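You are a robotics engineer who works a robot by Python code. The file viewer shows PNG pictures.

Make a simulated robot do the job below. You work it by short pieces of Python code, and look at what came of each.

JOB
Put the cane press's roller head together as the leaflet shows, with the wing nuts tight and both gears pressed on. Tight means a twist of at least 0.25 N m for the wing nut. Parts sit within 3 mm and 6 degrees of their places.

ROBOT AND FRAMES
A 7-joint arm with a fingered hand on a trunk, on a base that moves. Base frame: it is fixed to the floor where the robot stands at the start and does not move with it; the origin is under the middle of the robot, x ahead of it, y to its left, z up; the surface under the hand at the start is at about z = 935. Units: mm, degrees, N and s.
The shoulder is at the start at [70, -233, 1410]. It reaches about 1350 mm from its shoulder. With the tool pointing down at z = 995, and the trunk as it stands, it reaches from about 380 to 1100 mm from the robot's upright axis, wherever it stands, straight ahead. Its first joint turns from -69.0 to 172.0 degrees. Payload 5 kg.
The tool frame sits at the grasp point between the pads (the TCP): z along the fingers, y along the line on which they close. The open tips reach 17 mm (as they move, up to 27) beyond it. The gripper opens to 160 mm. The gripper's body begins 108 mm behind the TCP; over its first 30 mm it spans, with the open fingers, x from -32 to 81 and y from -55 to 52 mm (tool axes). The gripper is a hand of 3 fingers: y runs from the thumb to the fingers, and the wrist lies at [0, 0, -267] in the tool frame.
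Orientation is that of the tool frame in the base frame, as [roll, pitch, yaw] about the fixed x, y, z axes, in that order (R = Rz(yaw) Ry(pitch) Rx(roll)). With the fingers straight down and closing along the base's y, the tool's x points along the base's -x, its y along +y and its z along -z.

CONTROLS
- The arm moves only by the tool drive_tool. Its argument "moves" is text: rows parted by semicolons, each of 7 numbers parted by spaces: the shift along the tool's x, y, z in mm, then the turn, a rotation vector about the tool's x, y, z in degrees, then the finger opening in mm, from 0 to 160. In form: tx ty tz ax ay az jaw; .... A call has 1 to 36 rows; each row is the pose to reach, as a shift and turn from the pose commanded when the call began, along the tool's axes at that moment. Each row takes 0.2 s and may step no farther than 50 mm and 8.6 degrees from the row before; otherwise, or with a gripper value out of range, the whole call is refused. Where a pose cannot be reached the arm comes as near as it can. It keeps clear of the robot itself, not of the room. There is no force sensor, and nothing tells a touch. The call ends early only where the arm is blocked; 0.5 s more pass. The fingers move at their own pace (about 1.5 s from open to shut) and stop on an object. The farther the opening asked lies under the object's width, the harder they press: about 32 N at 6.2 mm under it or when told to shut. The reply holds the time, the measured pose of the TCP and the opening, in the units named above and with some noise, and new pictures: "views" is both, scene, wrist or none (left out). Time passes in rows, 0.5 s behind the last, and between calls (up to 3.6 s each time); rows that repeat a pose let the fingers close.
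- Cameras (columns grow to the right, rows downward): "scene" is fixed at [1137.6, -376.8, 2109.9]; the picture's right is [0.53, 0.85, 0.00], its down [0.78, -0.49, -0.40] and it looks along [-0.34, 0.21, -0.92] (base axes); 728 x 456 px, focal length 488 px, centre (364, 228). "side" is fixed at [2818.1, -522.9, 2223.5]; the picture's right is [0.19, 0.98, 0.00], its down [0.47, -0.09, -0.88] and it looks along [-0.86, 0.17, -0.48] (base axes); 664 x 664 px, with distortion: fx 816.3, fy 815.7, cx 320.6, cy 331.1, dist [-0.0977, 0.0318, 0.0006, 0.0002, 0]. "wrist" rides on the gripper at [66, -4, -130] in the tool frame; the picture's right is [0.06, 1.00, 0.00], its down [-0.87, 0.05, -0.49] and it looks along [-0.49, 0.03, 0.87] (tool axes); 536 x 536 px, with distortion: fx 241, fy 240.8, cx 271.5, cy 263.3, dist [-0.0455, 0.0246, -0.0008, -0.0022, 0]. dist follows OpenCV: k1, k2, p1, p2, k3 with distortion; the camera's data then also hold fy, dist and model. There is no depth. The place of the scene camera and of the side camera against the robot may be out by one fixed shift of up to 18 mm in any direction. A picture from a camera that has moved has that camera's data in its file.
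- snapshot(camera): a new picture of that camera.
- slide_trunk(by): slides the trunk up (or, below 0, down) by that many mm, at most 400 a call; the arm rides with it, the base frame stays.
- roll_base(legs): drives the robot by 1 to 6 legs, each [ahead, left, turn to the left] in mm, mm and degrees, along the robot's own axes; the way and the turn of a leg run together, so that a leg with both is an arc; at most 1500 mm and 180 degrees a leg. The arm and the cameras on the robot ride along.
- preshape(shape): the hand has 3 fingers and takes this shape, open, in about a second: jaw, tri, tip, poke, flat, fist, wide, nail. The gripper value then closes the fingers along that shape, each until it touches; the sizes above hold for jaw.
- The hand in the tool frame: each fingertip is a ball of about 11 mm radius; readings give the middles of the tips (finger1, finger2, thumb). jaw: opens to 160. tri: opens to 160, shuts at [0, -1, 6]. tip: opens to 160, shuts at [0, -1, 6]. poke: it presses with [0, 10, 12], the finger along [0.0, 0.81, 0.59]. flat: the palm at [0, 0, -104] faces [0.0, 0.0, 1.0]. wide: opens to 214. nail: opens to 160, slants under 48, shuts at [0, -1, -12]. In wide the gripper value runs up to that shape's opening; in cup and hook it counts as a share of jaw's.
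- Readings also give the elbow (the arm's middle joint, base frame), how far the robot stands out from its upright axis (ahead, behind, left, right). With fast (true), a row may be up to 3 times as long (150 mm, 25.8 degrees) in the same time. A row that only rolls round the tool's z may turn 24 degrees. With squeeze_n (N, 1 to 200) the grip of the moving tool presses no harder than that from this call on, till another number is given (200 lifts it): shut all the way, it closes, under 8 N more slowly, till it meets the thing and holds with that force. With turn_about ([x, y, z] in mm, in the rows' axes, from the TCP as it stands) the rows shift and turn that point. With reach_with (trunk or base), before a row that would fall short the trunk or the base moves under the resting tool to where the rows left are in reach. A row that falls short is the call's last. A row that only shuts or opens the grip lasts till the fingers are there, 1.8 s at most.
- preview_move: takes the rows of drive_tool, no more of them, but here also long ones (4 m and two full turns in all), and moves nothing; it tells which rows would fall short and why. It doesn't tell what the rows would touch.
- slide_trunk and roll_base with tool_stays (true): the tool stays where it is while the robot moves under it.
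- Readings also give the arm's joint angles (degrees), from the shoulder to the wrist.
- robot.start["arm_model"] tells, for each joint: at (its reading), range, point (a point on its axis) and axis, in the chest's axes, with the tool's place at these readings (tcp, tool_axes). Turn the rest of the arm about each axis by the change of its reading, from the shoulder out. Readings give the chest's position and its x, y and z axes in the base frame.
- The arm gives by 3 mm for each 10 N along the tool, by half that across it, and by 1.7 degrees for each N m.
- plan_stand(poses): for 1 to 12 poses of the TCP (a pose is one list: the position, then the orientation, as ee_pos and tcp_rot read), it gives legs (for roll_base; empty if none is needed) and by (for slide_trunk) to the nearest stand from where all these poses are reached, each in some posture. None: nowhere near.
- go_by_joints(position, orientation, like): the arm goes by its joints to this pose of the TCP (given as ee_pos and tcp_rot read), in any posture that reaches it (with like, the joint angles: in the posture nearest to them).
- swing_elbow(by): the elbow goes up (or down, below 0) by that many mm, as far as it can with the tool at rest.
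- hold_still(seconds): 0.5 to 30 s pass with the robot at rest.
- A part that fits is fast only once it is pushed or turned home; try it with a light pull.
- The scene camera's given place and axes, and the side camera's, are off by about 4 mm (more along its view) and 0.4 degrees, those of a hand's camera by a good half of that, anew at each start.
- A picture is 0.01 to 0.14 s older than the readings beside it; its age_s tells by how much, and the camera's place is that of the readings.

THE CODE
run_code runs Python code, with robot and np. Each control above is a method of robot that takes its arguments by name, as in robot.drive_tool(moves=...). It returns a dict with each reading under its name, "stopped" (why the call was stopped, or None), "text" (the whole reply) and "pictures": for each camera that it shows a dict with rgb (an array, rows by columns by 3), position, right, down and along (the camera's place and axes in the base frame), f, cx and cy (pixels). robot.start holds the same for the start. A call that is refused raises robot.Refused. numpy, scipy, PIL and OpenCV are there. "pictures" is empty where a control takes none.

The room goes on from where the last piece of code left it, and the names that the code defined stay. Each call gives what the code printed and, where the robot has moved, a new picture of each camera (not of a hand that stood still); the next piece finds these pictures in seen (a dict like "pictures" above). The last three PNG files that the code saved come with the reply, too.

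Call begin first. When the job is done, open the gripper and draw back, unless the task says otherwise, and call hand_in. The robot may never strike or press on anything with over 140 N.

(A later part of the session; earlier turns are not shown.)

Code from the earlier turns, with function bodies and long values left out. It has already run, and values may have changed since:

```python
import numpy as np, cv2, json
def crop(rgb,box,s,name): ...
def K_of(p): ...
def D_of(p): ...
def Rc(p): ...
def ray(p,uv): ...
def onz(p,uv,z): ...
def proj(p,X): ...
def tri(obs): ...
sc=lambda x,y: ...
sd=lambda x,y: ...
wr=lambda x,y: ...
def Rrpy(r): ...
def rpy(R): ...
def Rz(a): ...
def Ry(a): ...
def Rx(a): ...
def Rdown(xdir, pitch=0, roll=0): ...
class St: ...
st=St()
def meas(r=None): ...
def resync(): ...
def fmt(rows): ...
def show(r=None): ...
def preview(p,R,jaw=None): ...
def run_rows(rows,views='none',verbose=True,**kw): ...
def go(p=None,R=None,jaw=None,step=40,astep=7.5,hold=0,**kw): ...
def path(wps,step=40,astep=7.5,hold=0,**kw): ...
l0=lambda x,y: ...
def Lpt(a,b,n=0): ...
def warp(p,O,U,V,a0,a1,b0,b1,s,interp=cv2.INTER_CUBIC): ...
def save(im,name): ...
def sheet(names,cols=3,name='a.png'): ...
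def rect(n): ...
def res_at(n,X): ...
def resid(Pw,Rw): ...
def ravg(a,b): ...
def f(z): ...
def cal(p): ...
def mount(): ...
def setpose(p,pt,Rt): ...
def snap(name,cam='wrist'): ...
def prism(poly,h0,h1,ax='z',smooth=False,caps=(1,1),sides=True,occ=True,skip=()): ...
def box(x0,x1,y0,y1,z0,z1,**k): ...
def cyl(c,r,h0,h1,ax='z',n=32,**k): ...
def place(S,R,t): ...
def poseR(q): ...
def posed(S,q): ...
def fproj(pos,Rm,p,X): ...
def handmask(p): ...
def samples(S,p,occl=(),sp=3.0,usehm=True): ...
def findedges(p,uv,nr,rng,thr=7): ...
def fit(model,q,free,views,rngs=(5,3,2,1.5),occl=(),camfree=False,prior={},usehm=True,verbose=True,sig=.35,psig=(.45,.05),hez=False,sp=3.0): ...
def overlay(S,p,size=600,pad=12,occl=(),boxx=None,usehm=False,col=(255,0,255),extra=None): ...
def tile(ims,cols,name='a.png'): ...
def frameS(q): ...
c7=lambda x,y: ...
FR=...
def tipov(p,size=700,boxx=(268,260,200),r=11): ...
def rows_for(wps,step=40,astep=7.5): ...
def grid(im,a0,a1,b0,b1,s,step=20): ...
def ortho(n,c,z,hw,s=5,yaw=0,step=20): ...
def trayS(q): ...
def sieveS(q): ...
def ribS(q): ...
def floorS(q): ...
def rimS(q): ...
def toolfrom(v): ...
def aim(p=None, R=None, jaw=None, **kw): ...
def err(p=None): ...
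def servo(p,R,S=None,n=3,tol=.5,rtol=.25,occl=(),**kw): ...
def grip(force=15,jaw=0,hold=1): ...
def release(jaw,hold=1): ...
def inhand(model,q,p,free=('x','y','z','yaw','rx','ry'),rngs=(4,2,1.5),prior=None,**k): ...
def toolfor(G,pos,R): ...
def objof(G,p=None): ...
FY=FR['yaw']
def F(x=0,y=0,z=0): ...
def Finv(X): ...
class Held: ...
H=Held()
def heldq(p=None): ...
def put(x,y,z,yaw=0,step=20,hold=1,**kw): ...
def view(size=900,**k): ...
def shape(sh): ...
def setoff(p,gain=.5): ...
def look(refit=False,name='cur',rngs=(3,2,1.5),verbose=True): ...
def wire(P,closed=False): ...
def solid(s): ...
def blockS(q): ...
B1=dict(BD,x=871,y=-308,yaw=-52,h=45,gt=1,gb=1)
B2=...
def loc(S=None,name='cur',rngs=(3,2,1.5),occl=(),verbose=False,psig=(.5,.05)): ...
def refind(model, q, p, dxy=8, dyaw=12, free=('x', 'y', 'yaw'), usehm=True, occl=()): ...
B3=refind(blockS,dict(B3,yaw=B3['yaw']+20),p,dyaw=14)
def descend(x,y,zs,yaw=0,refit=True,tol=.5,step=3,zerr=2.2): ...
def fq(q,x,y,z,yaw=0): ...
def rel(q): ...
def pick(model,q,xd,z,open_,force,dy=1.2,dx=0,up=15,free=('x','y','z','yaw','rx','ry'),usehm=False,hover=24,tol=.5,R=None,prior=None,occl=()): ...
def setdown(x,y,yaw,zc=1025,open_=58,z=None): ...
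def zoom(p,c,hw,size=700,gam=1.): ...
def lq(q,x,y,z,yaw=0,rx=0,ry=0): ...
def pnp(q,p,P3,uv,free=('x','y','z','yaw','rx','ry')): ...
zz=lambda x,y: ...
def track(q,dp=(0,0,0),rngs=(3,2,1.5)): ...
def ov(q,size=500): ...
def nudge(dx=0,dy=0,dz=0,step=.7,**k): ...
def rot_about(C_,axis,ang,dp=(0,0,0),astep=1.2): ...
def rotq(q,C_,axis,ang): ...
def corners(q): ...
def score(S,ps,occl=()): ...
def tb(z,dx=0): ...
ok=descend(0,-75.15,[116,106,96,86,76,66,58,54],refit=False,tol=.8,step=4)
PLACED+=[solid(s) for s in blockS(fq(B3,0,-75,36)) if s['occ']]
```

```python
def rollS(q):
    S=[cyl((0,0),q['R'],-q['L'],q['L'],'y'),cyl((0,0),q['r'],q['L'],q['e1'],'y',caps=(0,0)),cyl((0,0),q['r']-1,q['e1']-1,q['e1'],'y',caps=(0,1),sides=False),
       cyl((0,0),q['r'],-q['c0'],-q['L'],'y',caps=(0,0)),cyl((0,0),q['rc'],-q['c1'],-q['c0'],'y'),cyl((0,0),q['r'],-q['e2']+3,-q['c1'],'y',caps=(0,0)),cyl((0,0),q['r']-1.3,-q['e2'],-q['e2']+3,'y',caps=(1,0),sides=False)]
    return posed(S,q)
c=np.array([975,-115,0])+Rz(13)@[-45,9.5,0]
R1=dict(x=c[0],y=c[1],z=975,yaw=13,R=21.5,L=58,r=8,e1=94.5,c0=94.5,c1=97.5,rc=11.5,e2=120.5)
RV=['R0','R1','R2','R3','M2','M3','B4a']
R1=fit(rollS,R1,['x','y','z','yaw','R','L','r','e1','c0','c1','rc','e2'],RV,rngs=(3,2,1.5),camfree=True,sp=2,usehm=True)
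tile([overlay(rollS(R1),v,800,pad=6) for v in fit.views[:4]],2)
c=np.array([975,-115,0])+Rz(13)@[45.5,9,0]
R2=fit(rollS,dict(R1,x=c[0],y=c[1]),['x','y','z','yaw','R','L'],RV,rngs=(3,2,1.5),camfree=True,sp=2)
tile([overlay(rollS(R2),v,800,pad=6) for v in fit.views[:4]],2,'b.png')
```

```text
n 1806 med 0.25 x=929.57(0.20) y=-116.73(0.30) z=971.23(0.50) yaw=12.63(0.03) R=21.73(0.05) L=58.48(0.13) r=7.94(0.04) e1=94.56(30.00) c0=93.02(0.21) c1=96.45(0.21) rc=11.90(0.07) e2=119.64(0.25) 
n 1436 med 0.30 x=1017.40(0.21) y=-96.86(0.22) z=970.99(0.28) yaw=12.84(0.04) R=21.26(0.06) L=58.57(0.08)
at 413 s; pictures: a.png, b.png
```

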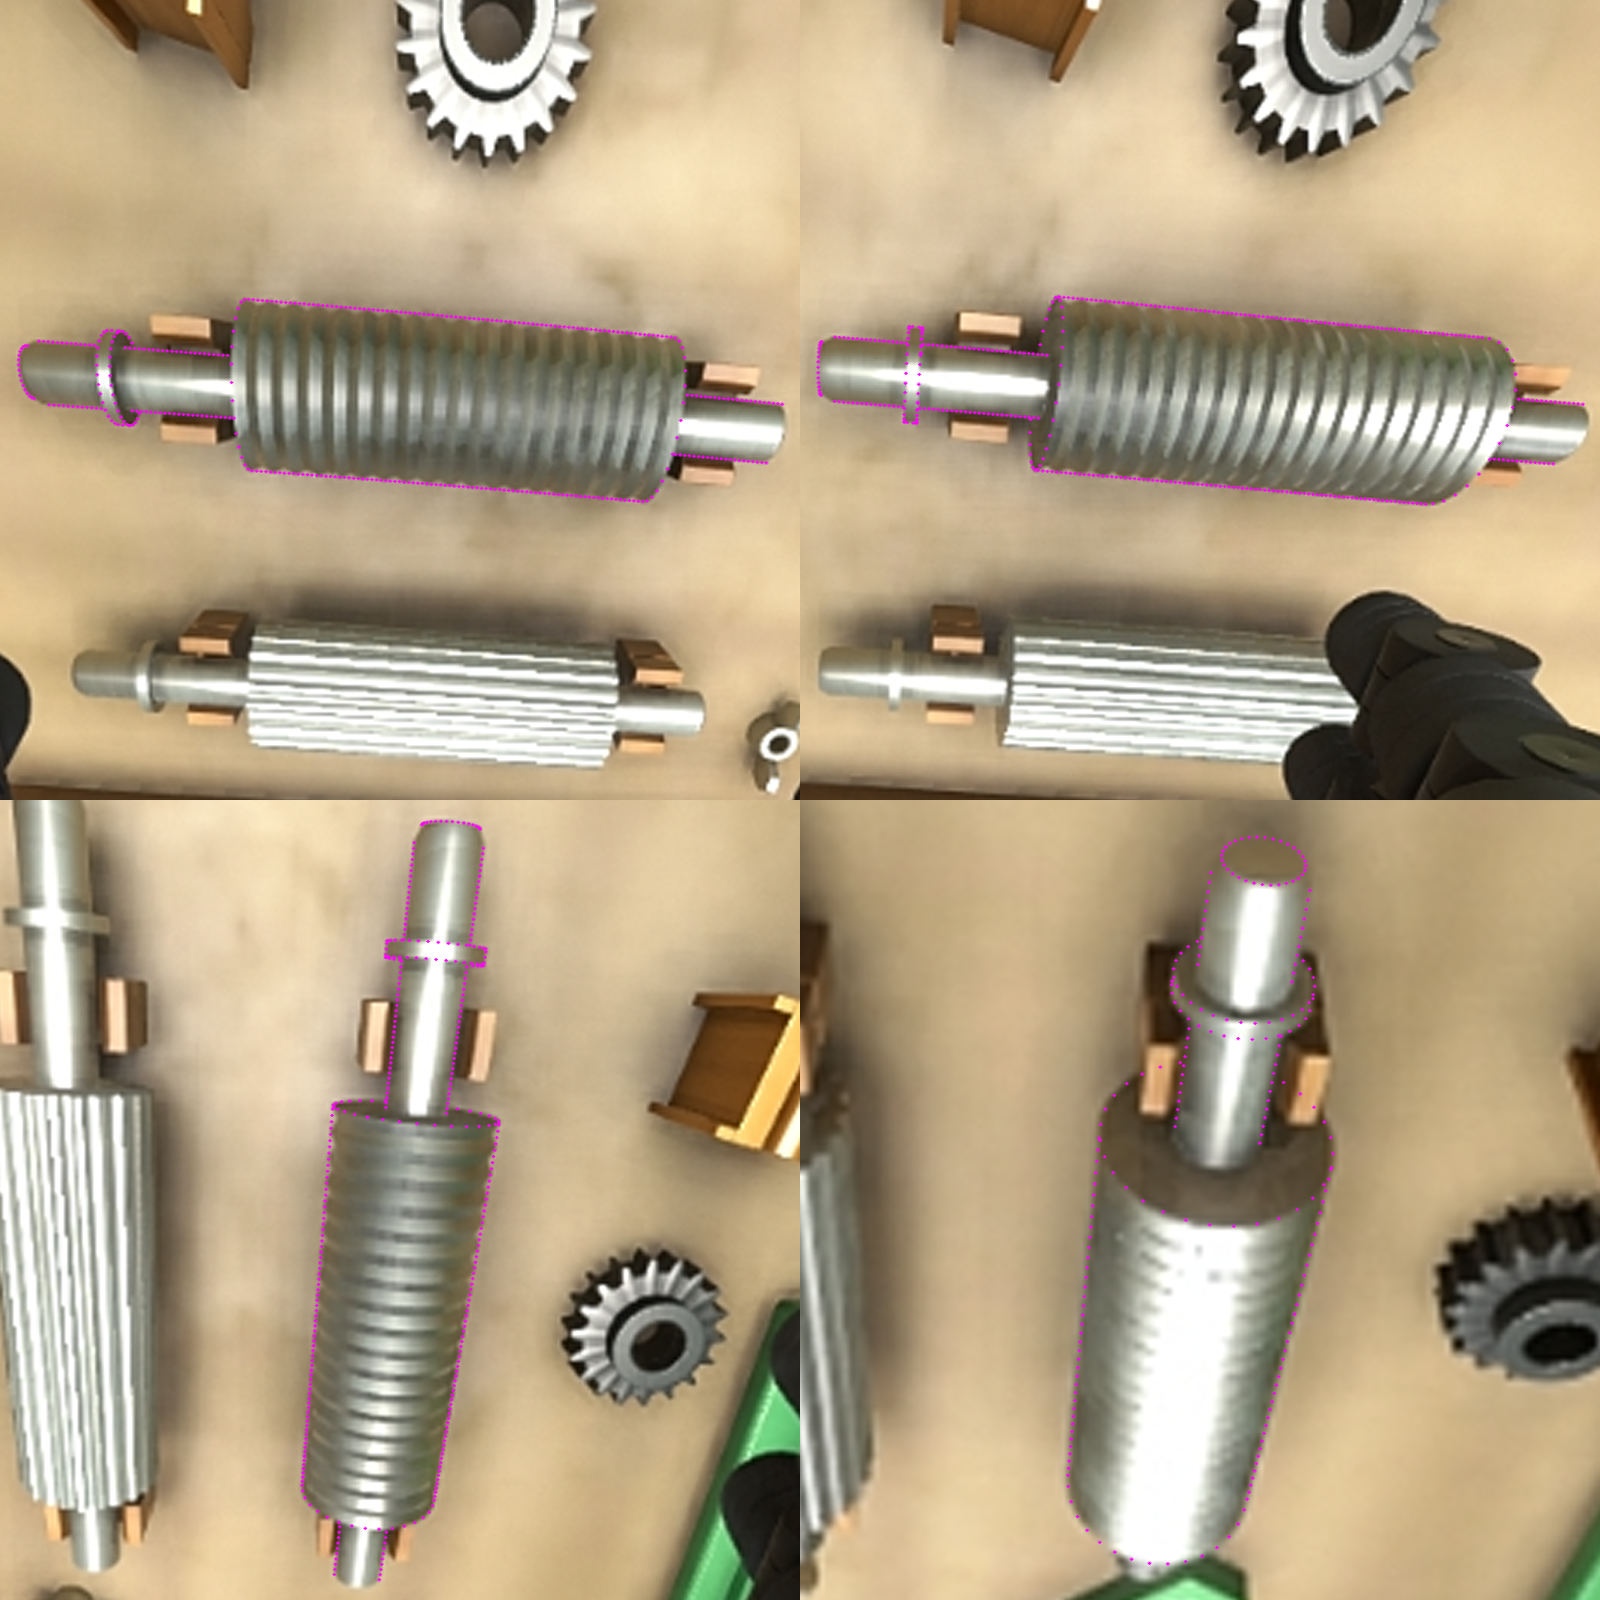

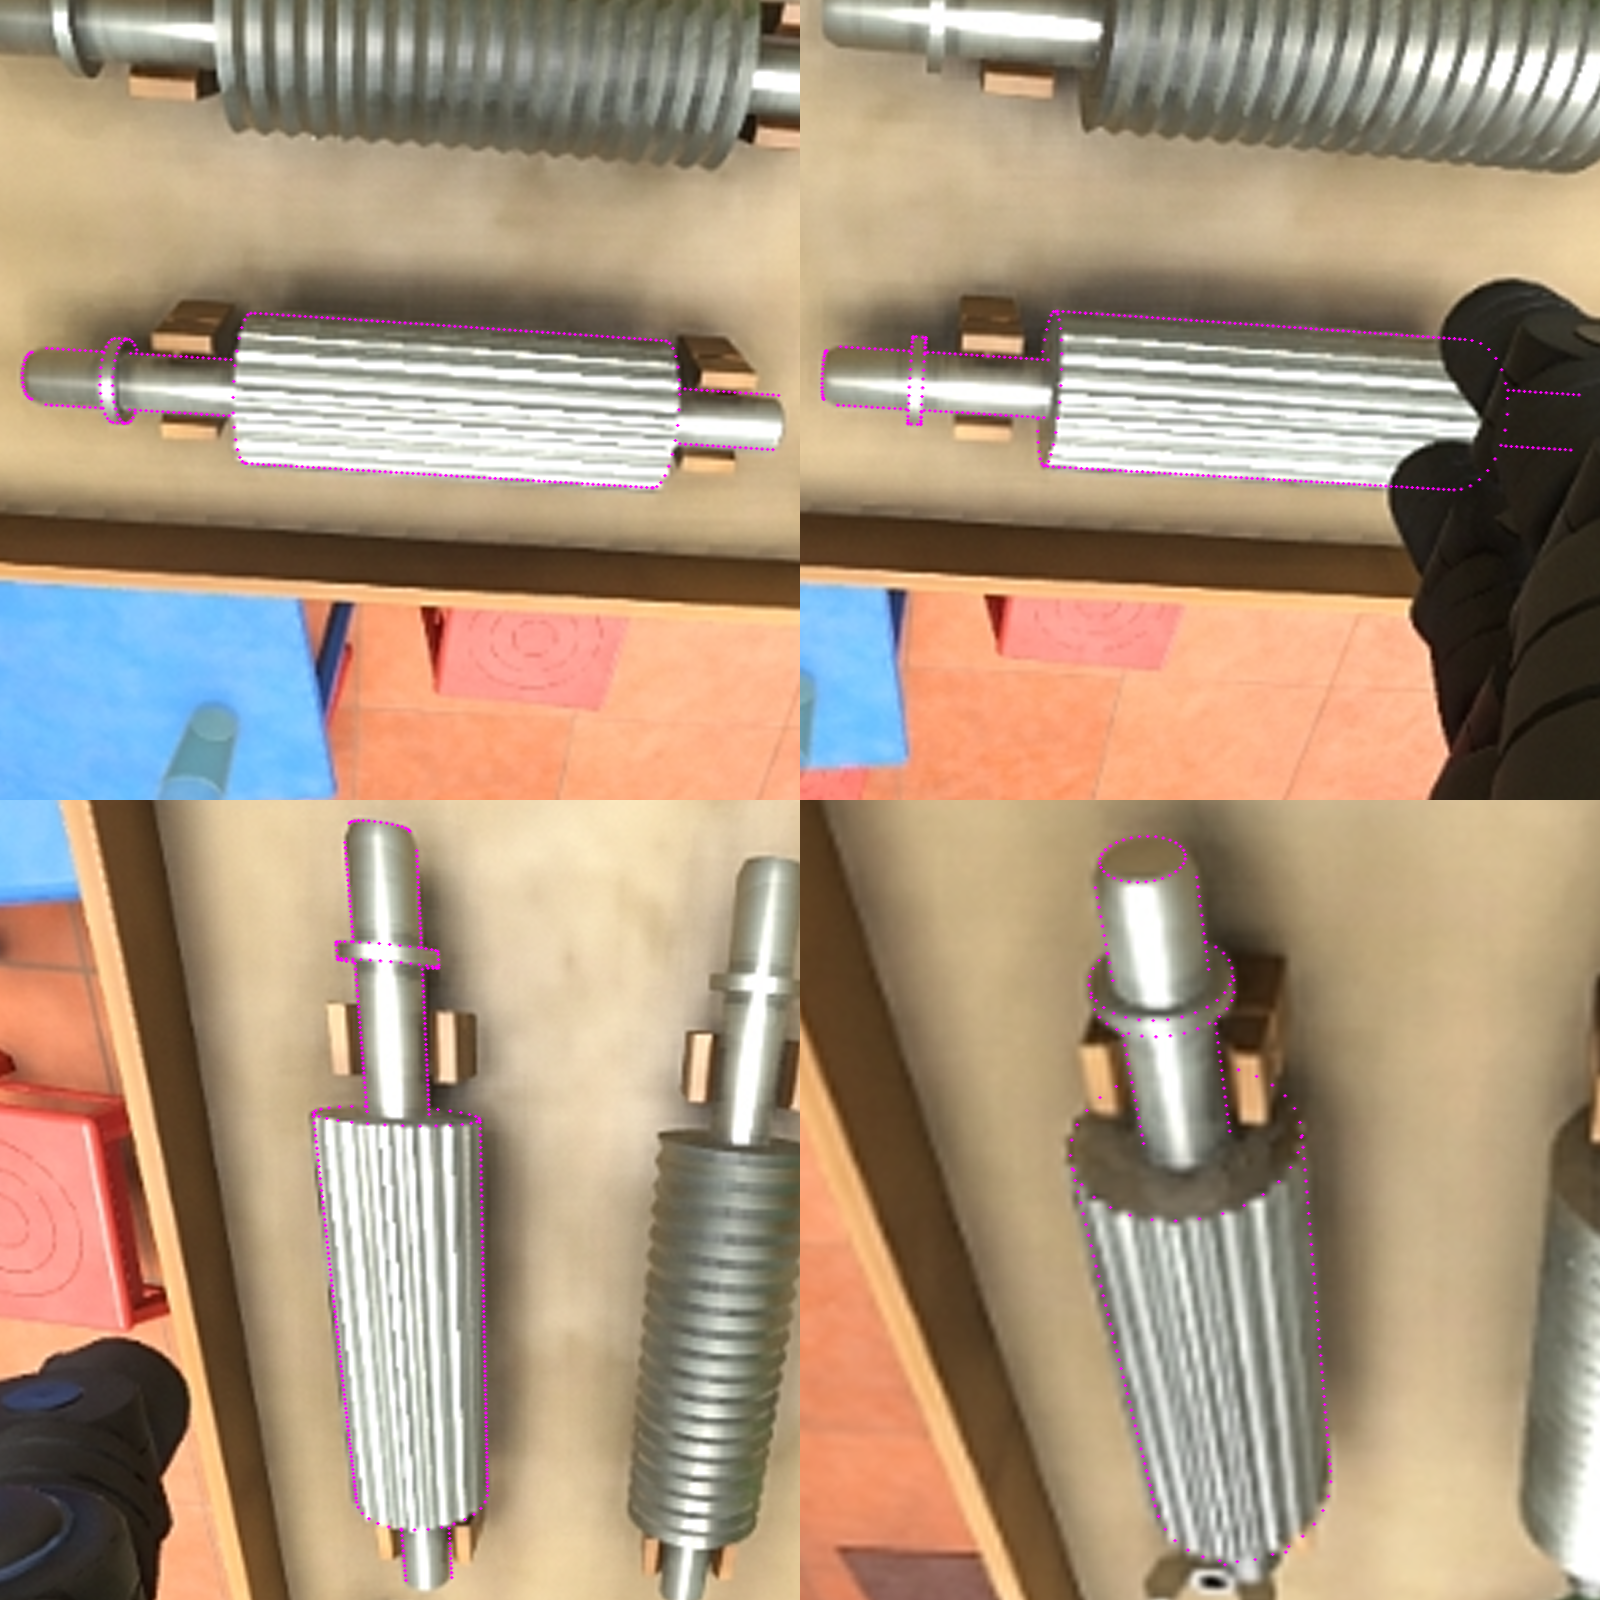

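```python
R1['L']=58.3;R2['L']=58.3
aim([R1['x'],R1['y'],1060],Rdown(270+R1['yaw']),jaw=64,verbose=False);loc(rollS(R1))
pick(rollS,R1,270+R1['yaw'],974.5,62,200,dy=1.3,dx=1.5,up=25,free=('x','y','z','yaw','rx'),usehm=False,hover=40,tol=.7)
```

```text
err [ 0.44  0.74 -0.91  0.    0.05 -0.14]
 err [ 0.14  0.18  1.62 -0.14  0.09 -0.13]
 err [ 1.37  0.38 -0.66 -0.07  0.09 -0.16]
 err [-0.9   0.29  0.02 -0.08 -0.02 -0.11]
 err [ 0.16 -0.74 -0.4  -0.01 -0.01  0.37]
grip: open 39.3 tips [ 15.3  28.7   5.8 -14.9  29.    5.4  -0.4 -31.2   4.3] pos err [ 0.27 -0.87 -2.9 ]
n 470 med 0.29 x=928.03(0.03) y=-116.37(0.05) z=997.01(0.12) yaw=12.58(0.02) rx=0.96(0.13) 
G [-2.15 -0.07  2.81] open 39.3
at 425 s; pictures: scene, wrist, side, a.png
```

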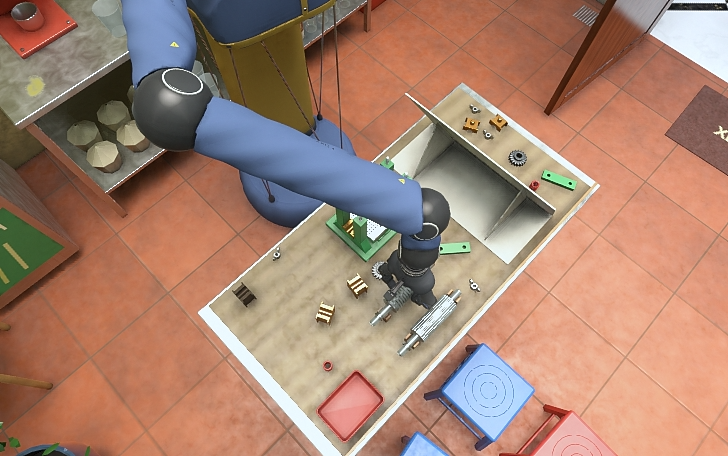

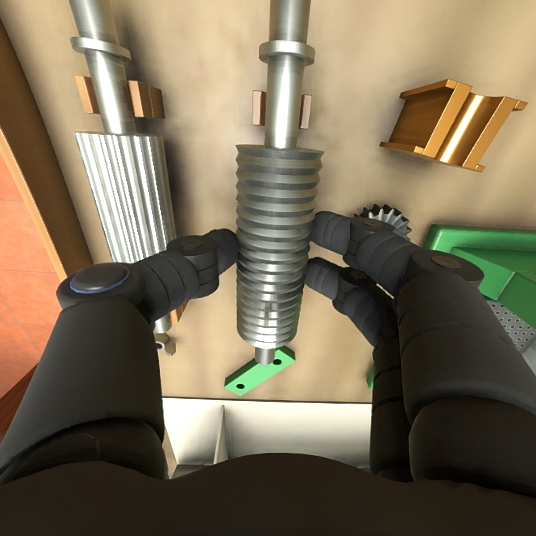

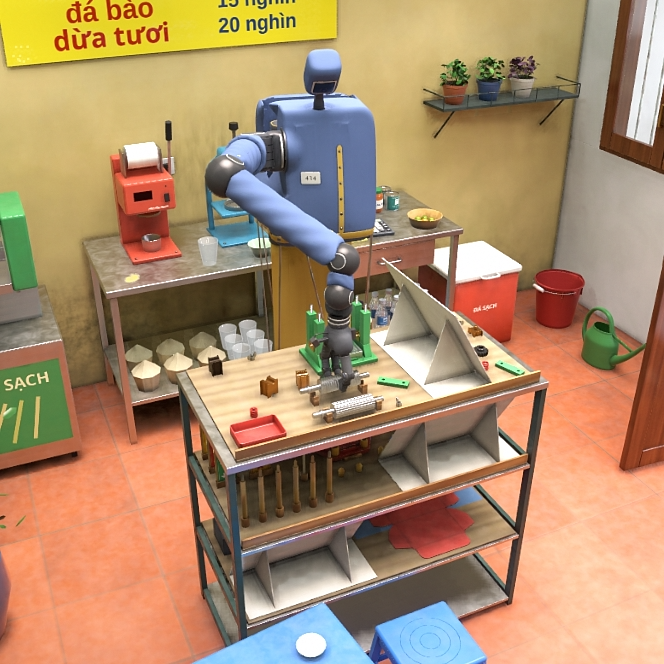

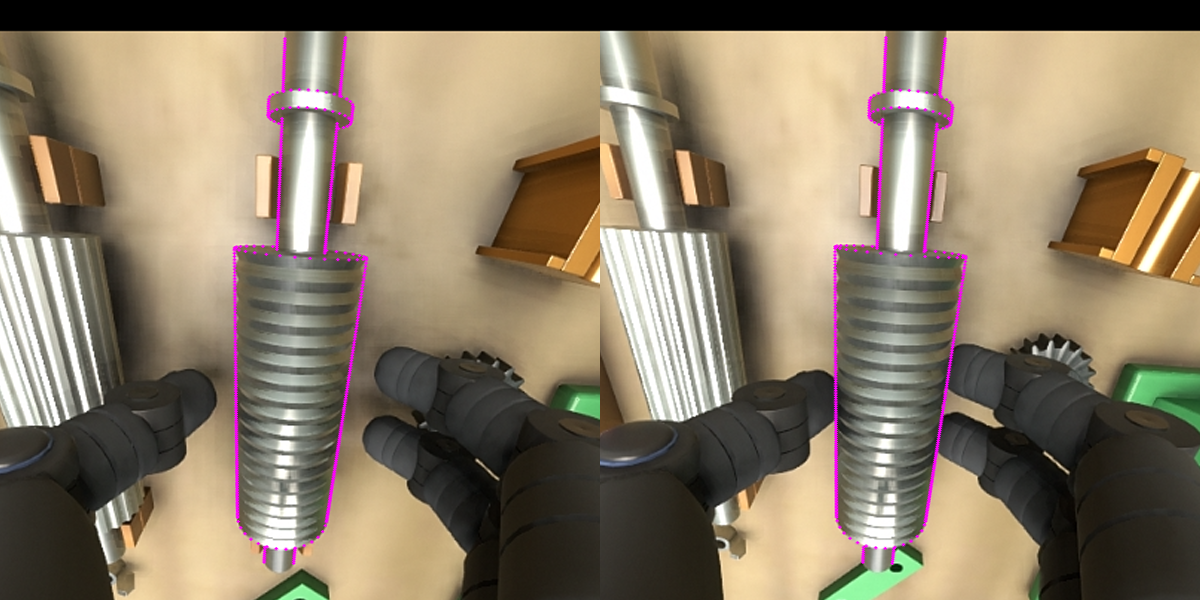

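```python
go(st.p+[0,0,175],step=18,verbose=False)
put(0,.4,208,0,step=18);look(True)
put(0,.4,185,0,step=10);look(True)
ok=descend(0,.4,[160,130,100,82],tol=1.,step=10,zerr=3.5)
tile([view(boxx=(268,200,200))],1)
```

```text
part [  0.08  -1.48 207.2 ] yaw 0.06 tilt [-0.15 -0.81] | G [-2.16 -0.25  3.48] off [-1.45 -1.14 -2.12] open 38.8
 part [  0.28   0.69 184.84] yaw 0.06 tilt [-0.18  0.11] | G [-2.16 -0.24  3.49] off [-1.17 -0.84 -2.27] open 38.7
 part [ -0.59   0.24 160.49] yaw 0.05 tilt [-0.18  0.09] | G [-2.18 -0.28  3.55] off [-1.81 -1.01 -1.72] open 38.7
 part [  0.34   0.58 129.07] yaw 0.04 tilt [-0.01 -0.08] | G [-2.18 -0.34  3.63] off [-1.53 -0.82 -2.56] open 38.7
 part [-0.2   0.02 99.64] yaw 0.03 tilt [ 0.01 -0.49] | G [-2.13 -0.89  3.81] off [-2.27 -1.15 -2.75] open 38.4
 part [-0.33 -0.09 81.94] yaw -0.00 tilt [ 0.09 -0.11] | G [-2.11 -0.93  3.92] off [-2.64 -1.62 -2.69] open 38.4
at 435 s; pictures: scene, wrist, side, a.png
```

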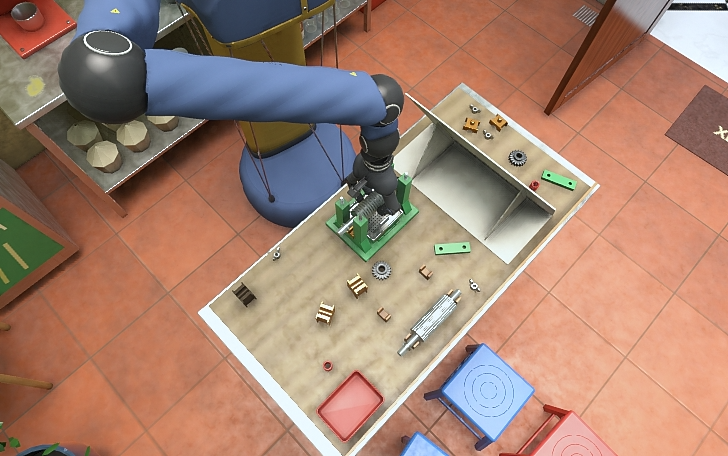

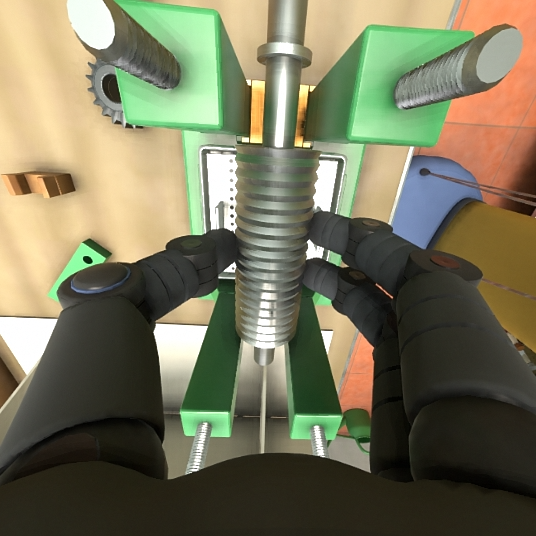

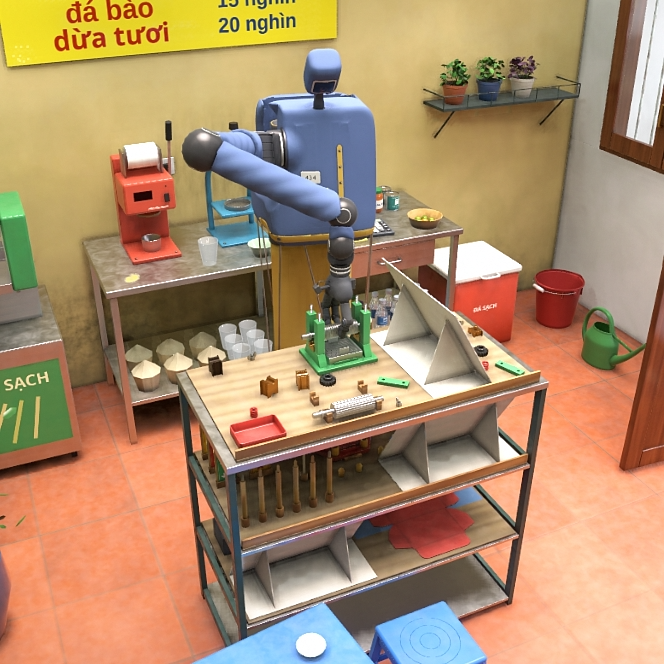

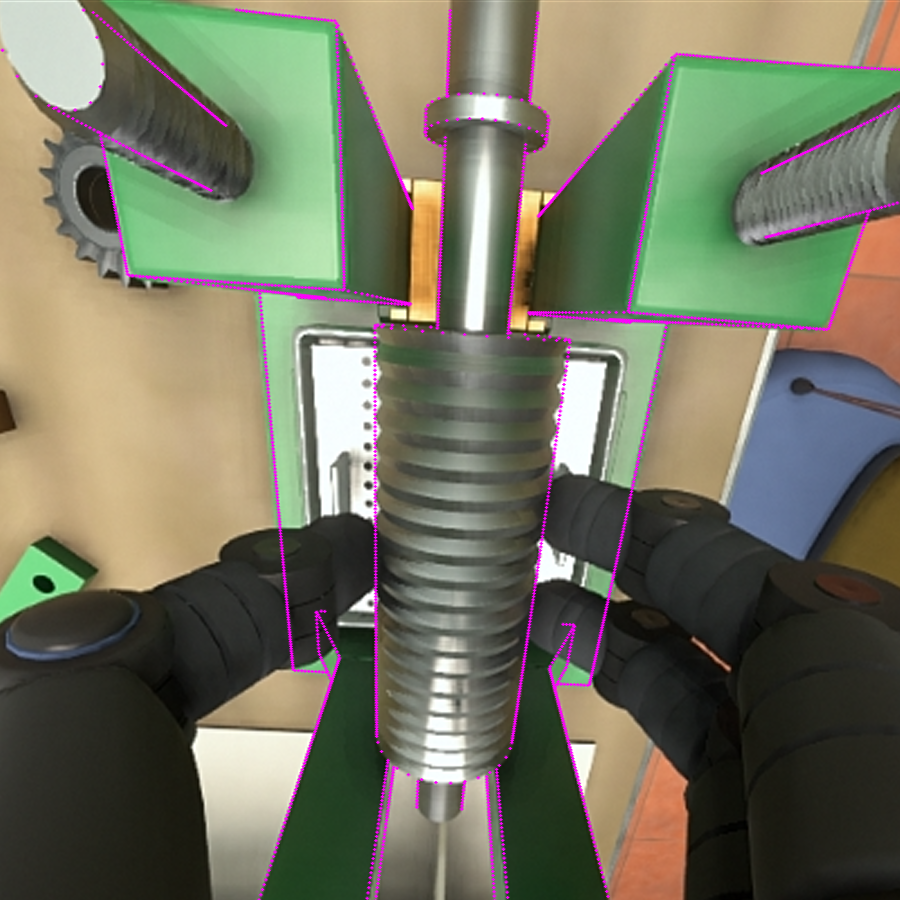

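```python
import inspect
look(True)
ok=descend(0,0.4,[77,73,69,65],tol=.4)
print(ok)
save(view(900),'a.png')
```

```text
 part [-0.33 -0.1  81.96] yaw -0.01 tilt [ 0.09 -0.15] | G [-2.11 -0.93  3.9 ] off [-2.63 -1.62 -2.69] open 38.4
 part [ 0.02  0.53 77.26] yaw 0.00 tilt [ 0.07 -0.23] | G [-2.1  -0.92  3.95] off [-2.59 -1.49 -2.38] open 38.4
 part [-0.16  0.57 73.8 ] yaw -0.05 tilt [-0.28 -0.  ] | G [-2.13 -0.92  3.95] off [-2.78 -1.35 -1.6 ] open 38.4
 part [ 0.24  0.17 68.08] yaw 0.02 tilt [0.3  0.26] | G [-2.14 -0.93  3.95] off [-2.52 -1.57 -2.51] open 38.2
 part [-0.89  0.31 64.62] yaw -0.11 tilt [0.1  0.19] | G [-2.14 -0.92  3.91] off [-3.4  -1.64 -2.91] open 38.2
 part [ 1.    0.71 65.22] yaw 0.04 tilt [-0.06 -0.35] | G [-2.1  -0.95  3.94] off [-2.43 -1.31 -2.67] open 38.2
True
at 439 s; pictures: scene, wrist, side, a.png
```

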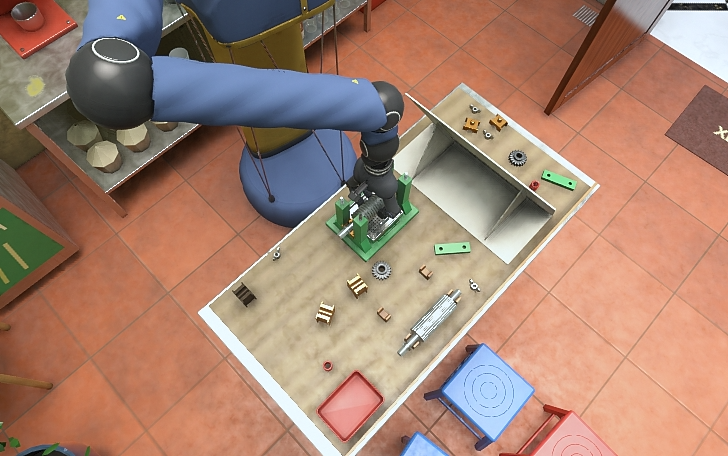

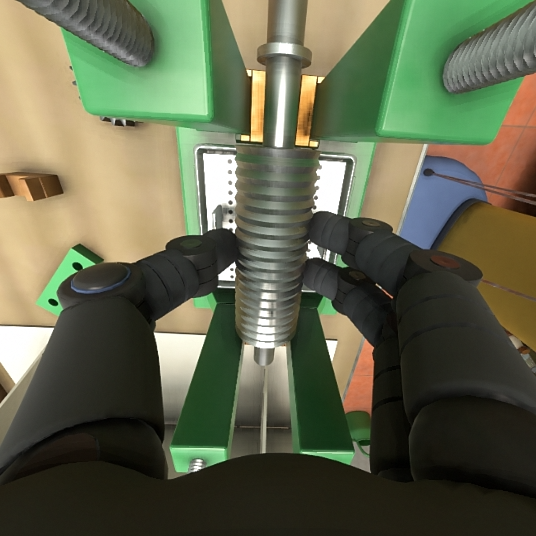

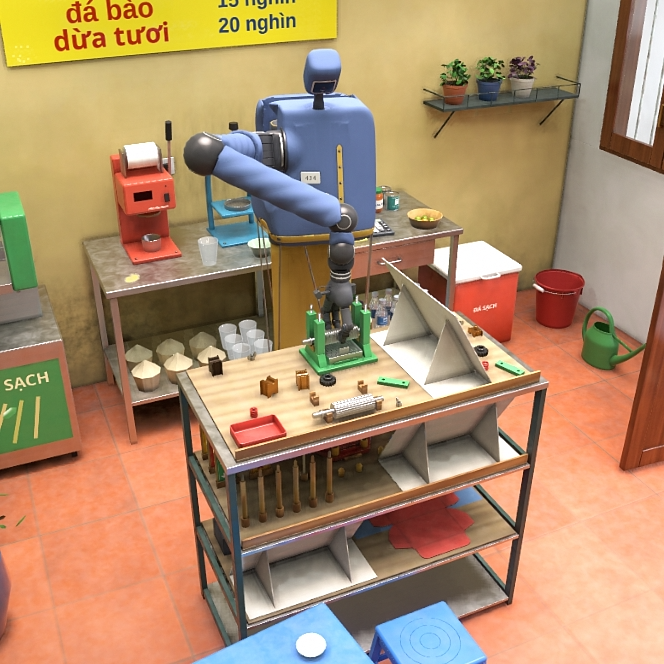

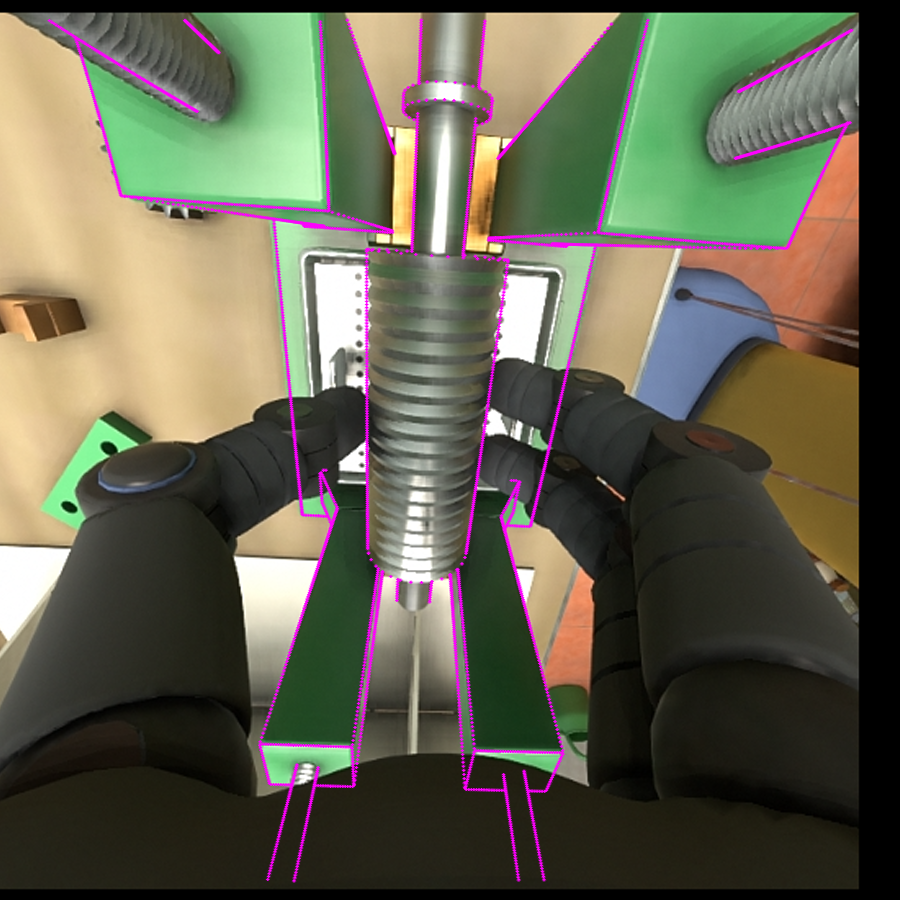

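```python
ok=descend(0.1,0.4,[61,57,54.5,52.6],tol=.5)
print(ok)
save(view(900),'a.png')
```

```text
part [-0.3   1.51 61.97] yaw 0.08 tilt [0.   0.66] | G [-2.17 -0.9   3.89] off [-2.77 -0.24 -1.73] open 38.2
 part [ 0.74 -0.32 60.28] yaw 0.11 tilt [-0.06 -0.46] | G [-2.09 -0.94  4.03] off [-2.17 -0.89 -2.32] open 38.2
 part [ 0.76  0.17 57.03] yaw 0.01 tilt [-0.08 -0.24] | G [-2.12 -0.94  4.03] off [-1.52 -1.18 -2.3 ] open 38.2
 part [-0.57  0.66 58.12] yaw -0.05 tilt [-0.08  0.4 ] | G [-2.16 -1.    3.99] off [-2.25 -0.93 -1.22] open 38.2
 part [ 0.72 -0.35 54.64] yaw -0.08 tilt [ 0.06 -0.36] | G [-2.16 -1.02  3.96] off [-1.66 -1.67 -1.09] open 38.2
 part [-0.29  0.52 54.73] yaw -0.10 tilt [-0.04 -0.41] | G [-2.15 -1.08  3.92] off [-2.12 -1.57 -0.92] open 38.2
 part [-0.31  0.53 54.67] yaw -0.08 tilt [-0.08 -0.39] | G [-2.13 -1.15  3.83] off [-2.6  -1.46  1.05] open 37.9
True
at 444 s; pictures: scene, wrist, side, a.png
```

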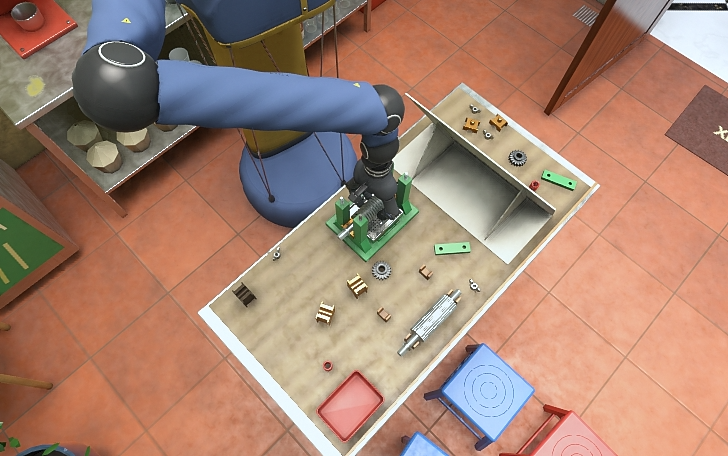

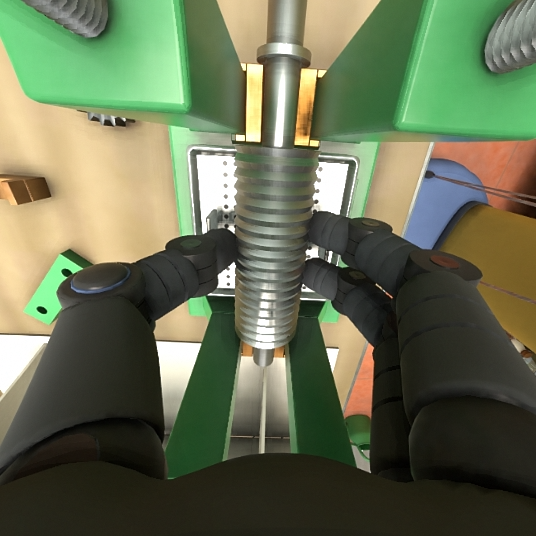

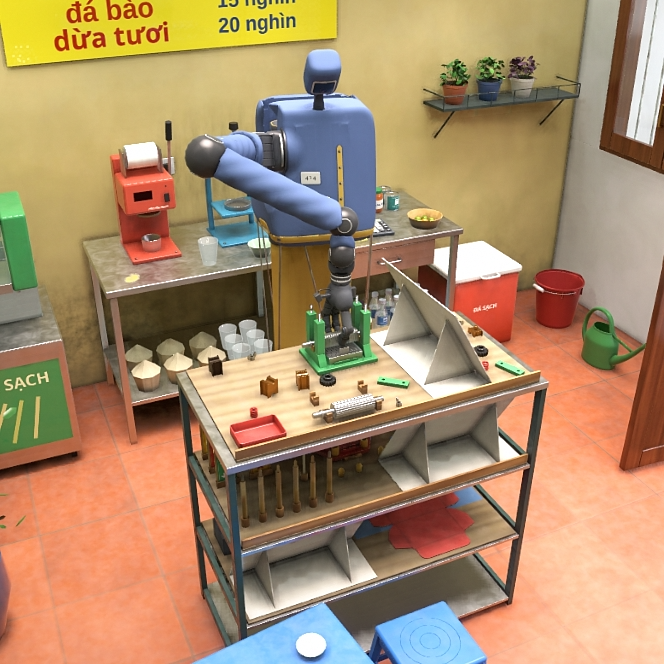

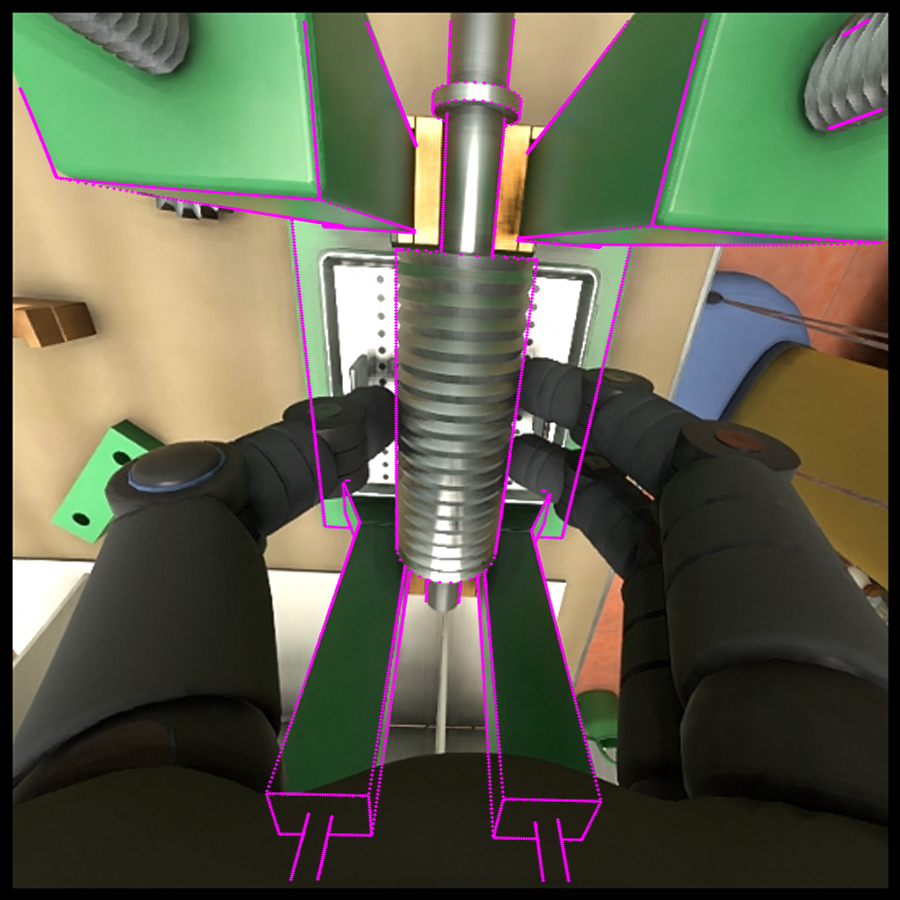

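```python
nudge(dz=1.5)
release(48)
q=heldq();H.model=None
go(st.p+[0,0,8],jaw=54,step=4,verbose=False,hold=1)
p=look()
q=fit(rollS,q,['x','y','z','yaw','rx'],[p],rngs=(3,2,1.5),occl=frameS(FR),sp=1.5);print(rel(q))
a=overlay(rollS(q),'cur',800,occl=frameS(FR),usehm=True)
go(st.p+[0,0,50],step=10,verbose=False,hold=1)
p=look()
q=fit(rollS,q,['x','y','z','yaw','rx'],[p],rngs=(3,2,1.5),occl=frameS(FR),sp=1.5);print(rel(q))
R1p=q
tile([a,overlay(rollS(q),'cur',800,occl=frameS(FR),usehm=True)],2)
```

```text
release: open 46.6
 tool in frame [-1.8  -0.83 64.38] vis-read [ 0.3   0.13 -0.85] off [-2.95 -0.84 -2.66]
n 495 med 0.34 x=712.98(0.03) y=-71.78(0.06) z=1014.77(0.14) yaw=12.60(0.02) rx=0.31(0.15) 
(array([-0.47,  1.62, 53.81]), -0.04, 0.31, np.float64(-0.08))
 tool in frame [ -1.84  -2.24 114.23] vis-read [-0.21 -0.62 -0.82] off [-2.99 -2.25 -2.82]
n 437 med 0.45 x=713.61(0.05) y=-72.64(0.07) z=1014.52(0.22) yaw=12.58(0.04) rx=0.51(0.19) 
(array([-0.05,  0.64, 53.56]), -0.06, 0.51, np.float64(-0.08))
at 448 s; pictures: scene, wrist, side, a.png
```

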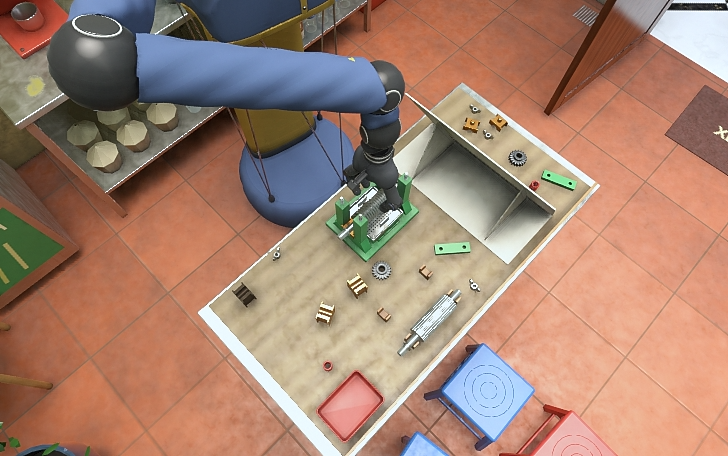

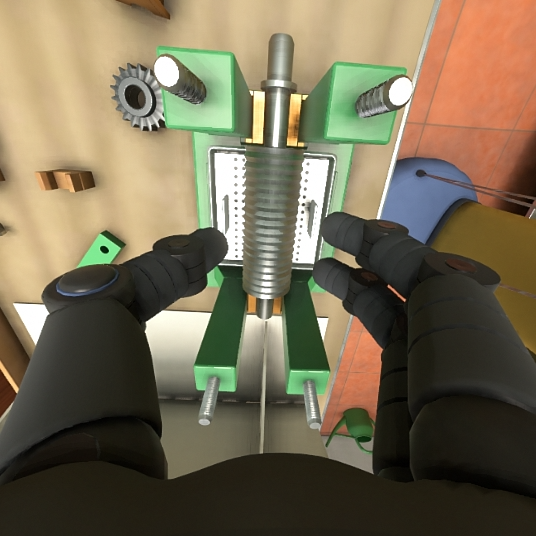

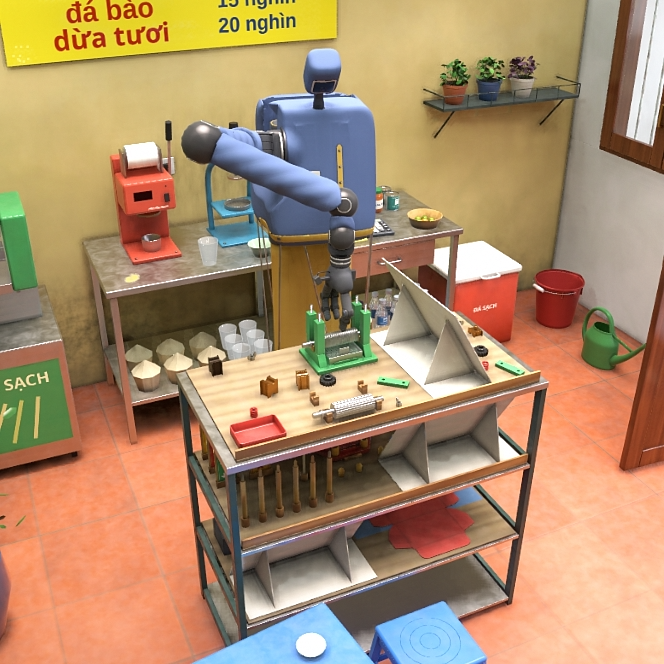

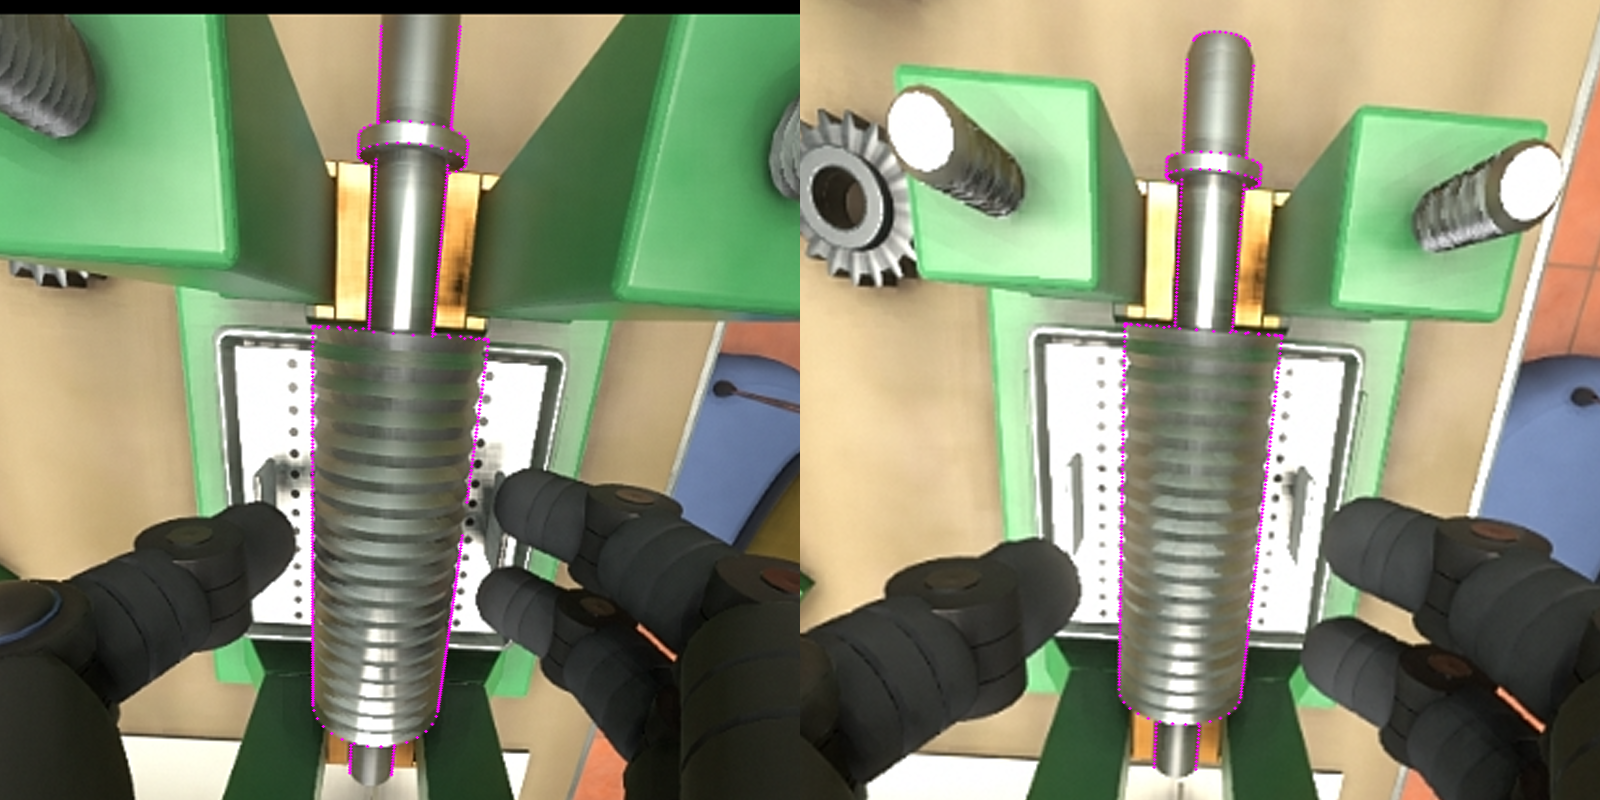

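```python
R1p=lq(R1p,-0.1,0.8,53.8);PLACED+= [solid(s) if s['occ'] else s for s in rollS(R1p) if s['occ']]
go(F(-2,-2,205),step=25,verbose=False)
go([850,-215,1160],Rdown(182.7),jaw=58,step=35,verbose=False)
go([852,-210,1050],step=30,verbose=False,hold=1)
p=loc(None,'T1')
B2=refind(blockS,B2,p,dxy=5,dyaw=6)
B2=fit(blockS,B2,['x','y','yaw','h'],[p],rngs=(2,1.5),sp=1.5)
a=overlay(blockS(B2),p,700,pad=25)
b=overlay(blockS(B1),p,700,pad=35)
tile([a,b],2);print(st.last['joint_angles'] if 'joint_angles' in st.last else st.last.keys())
```

```text
n 150 med 0.25 x=854.13(0.06) y=-208.29(0.08) yaw=2.74(0.27) 
n 209 med 0.24 x=854.43(0.19) y=-208.24(0.08) yaw=2.73(0.22) h=43.14(0.54) 
dict_keys(['stopped', 'text', 'time_s', 'ee_pos', 'tcp_rot', 'opening', 'shape', 'fingertips', 'joint angles', 'elbow', "joints allow a turn about the tool's z of", 'trunk travel left (down, up)', 'robot x, y, heading', 'stands out', 'chest position', 'chest axes', 'pictures'])
at 454 s; pictures: scene, wrist, side, a.png
```

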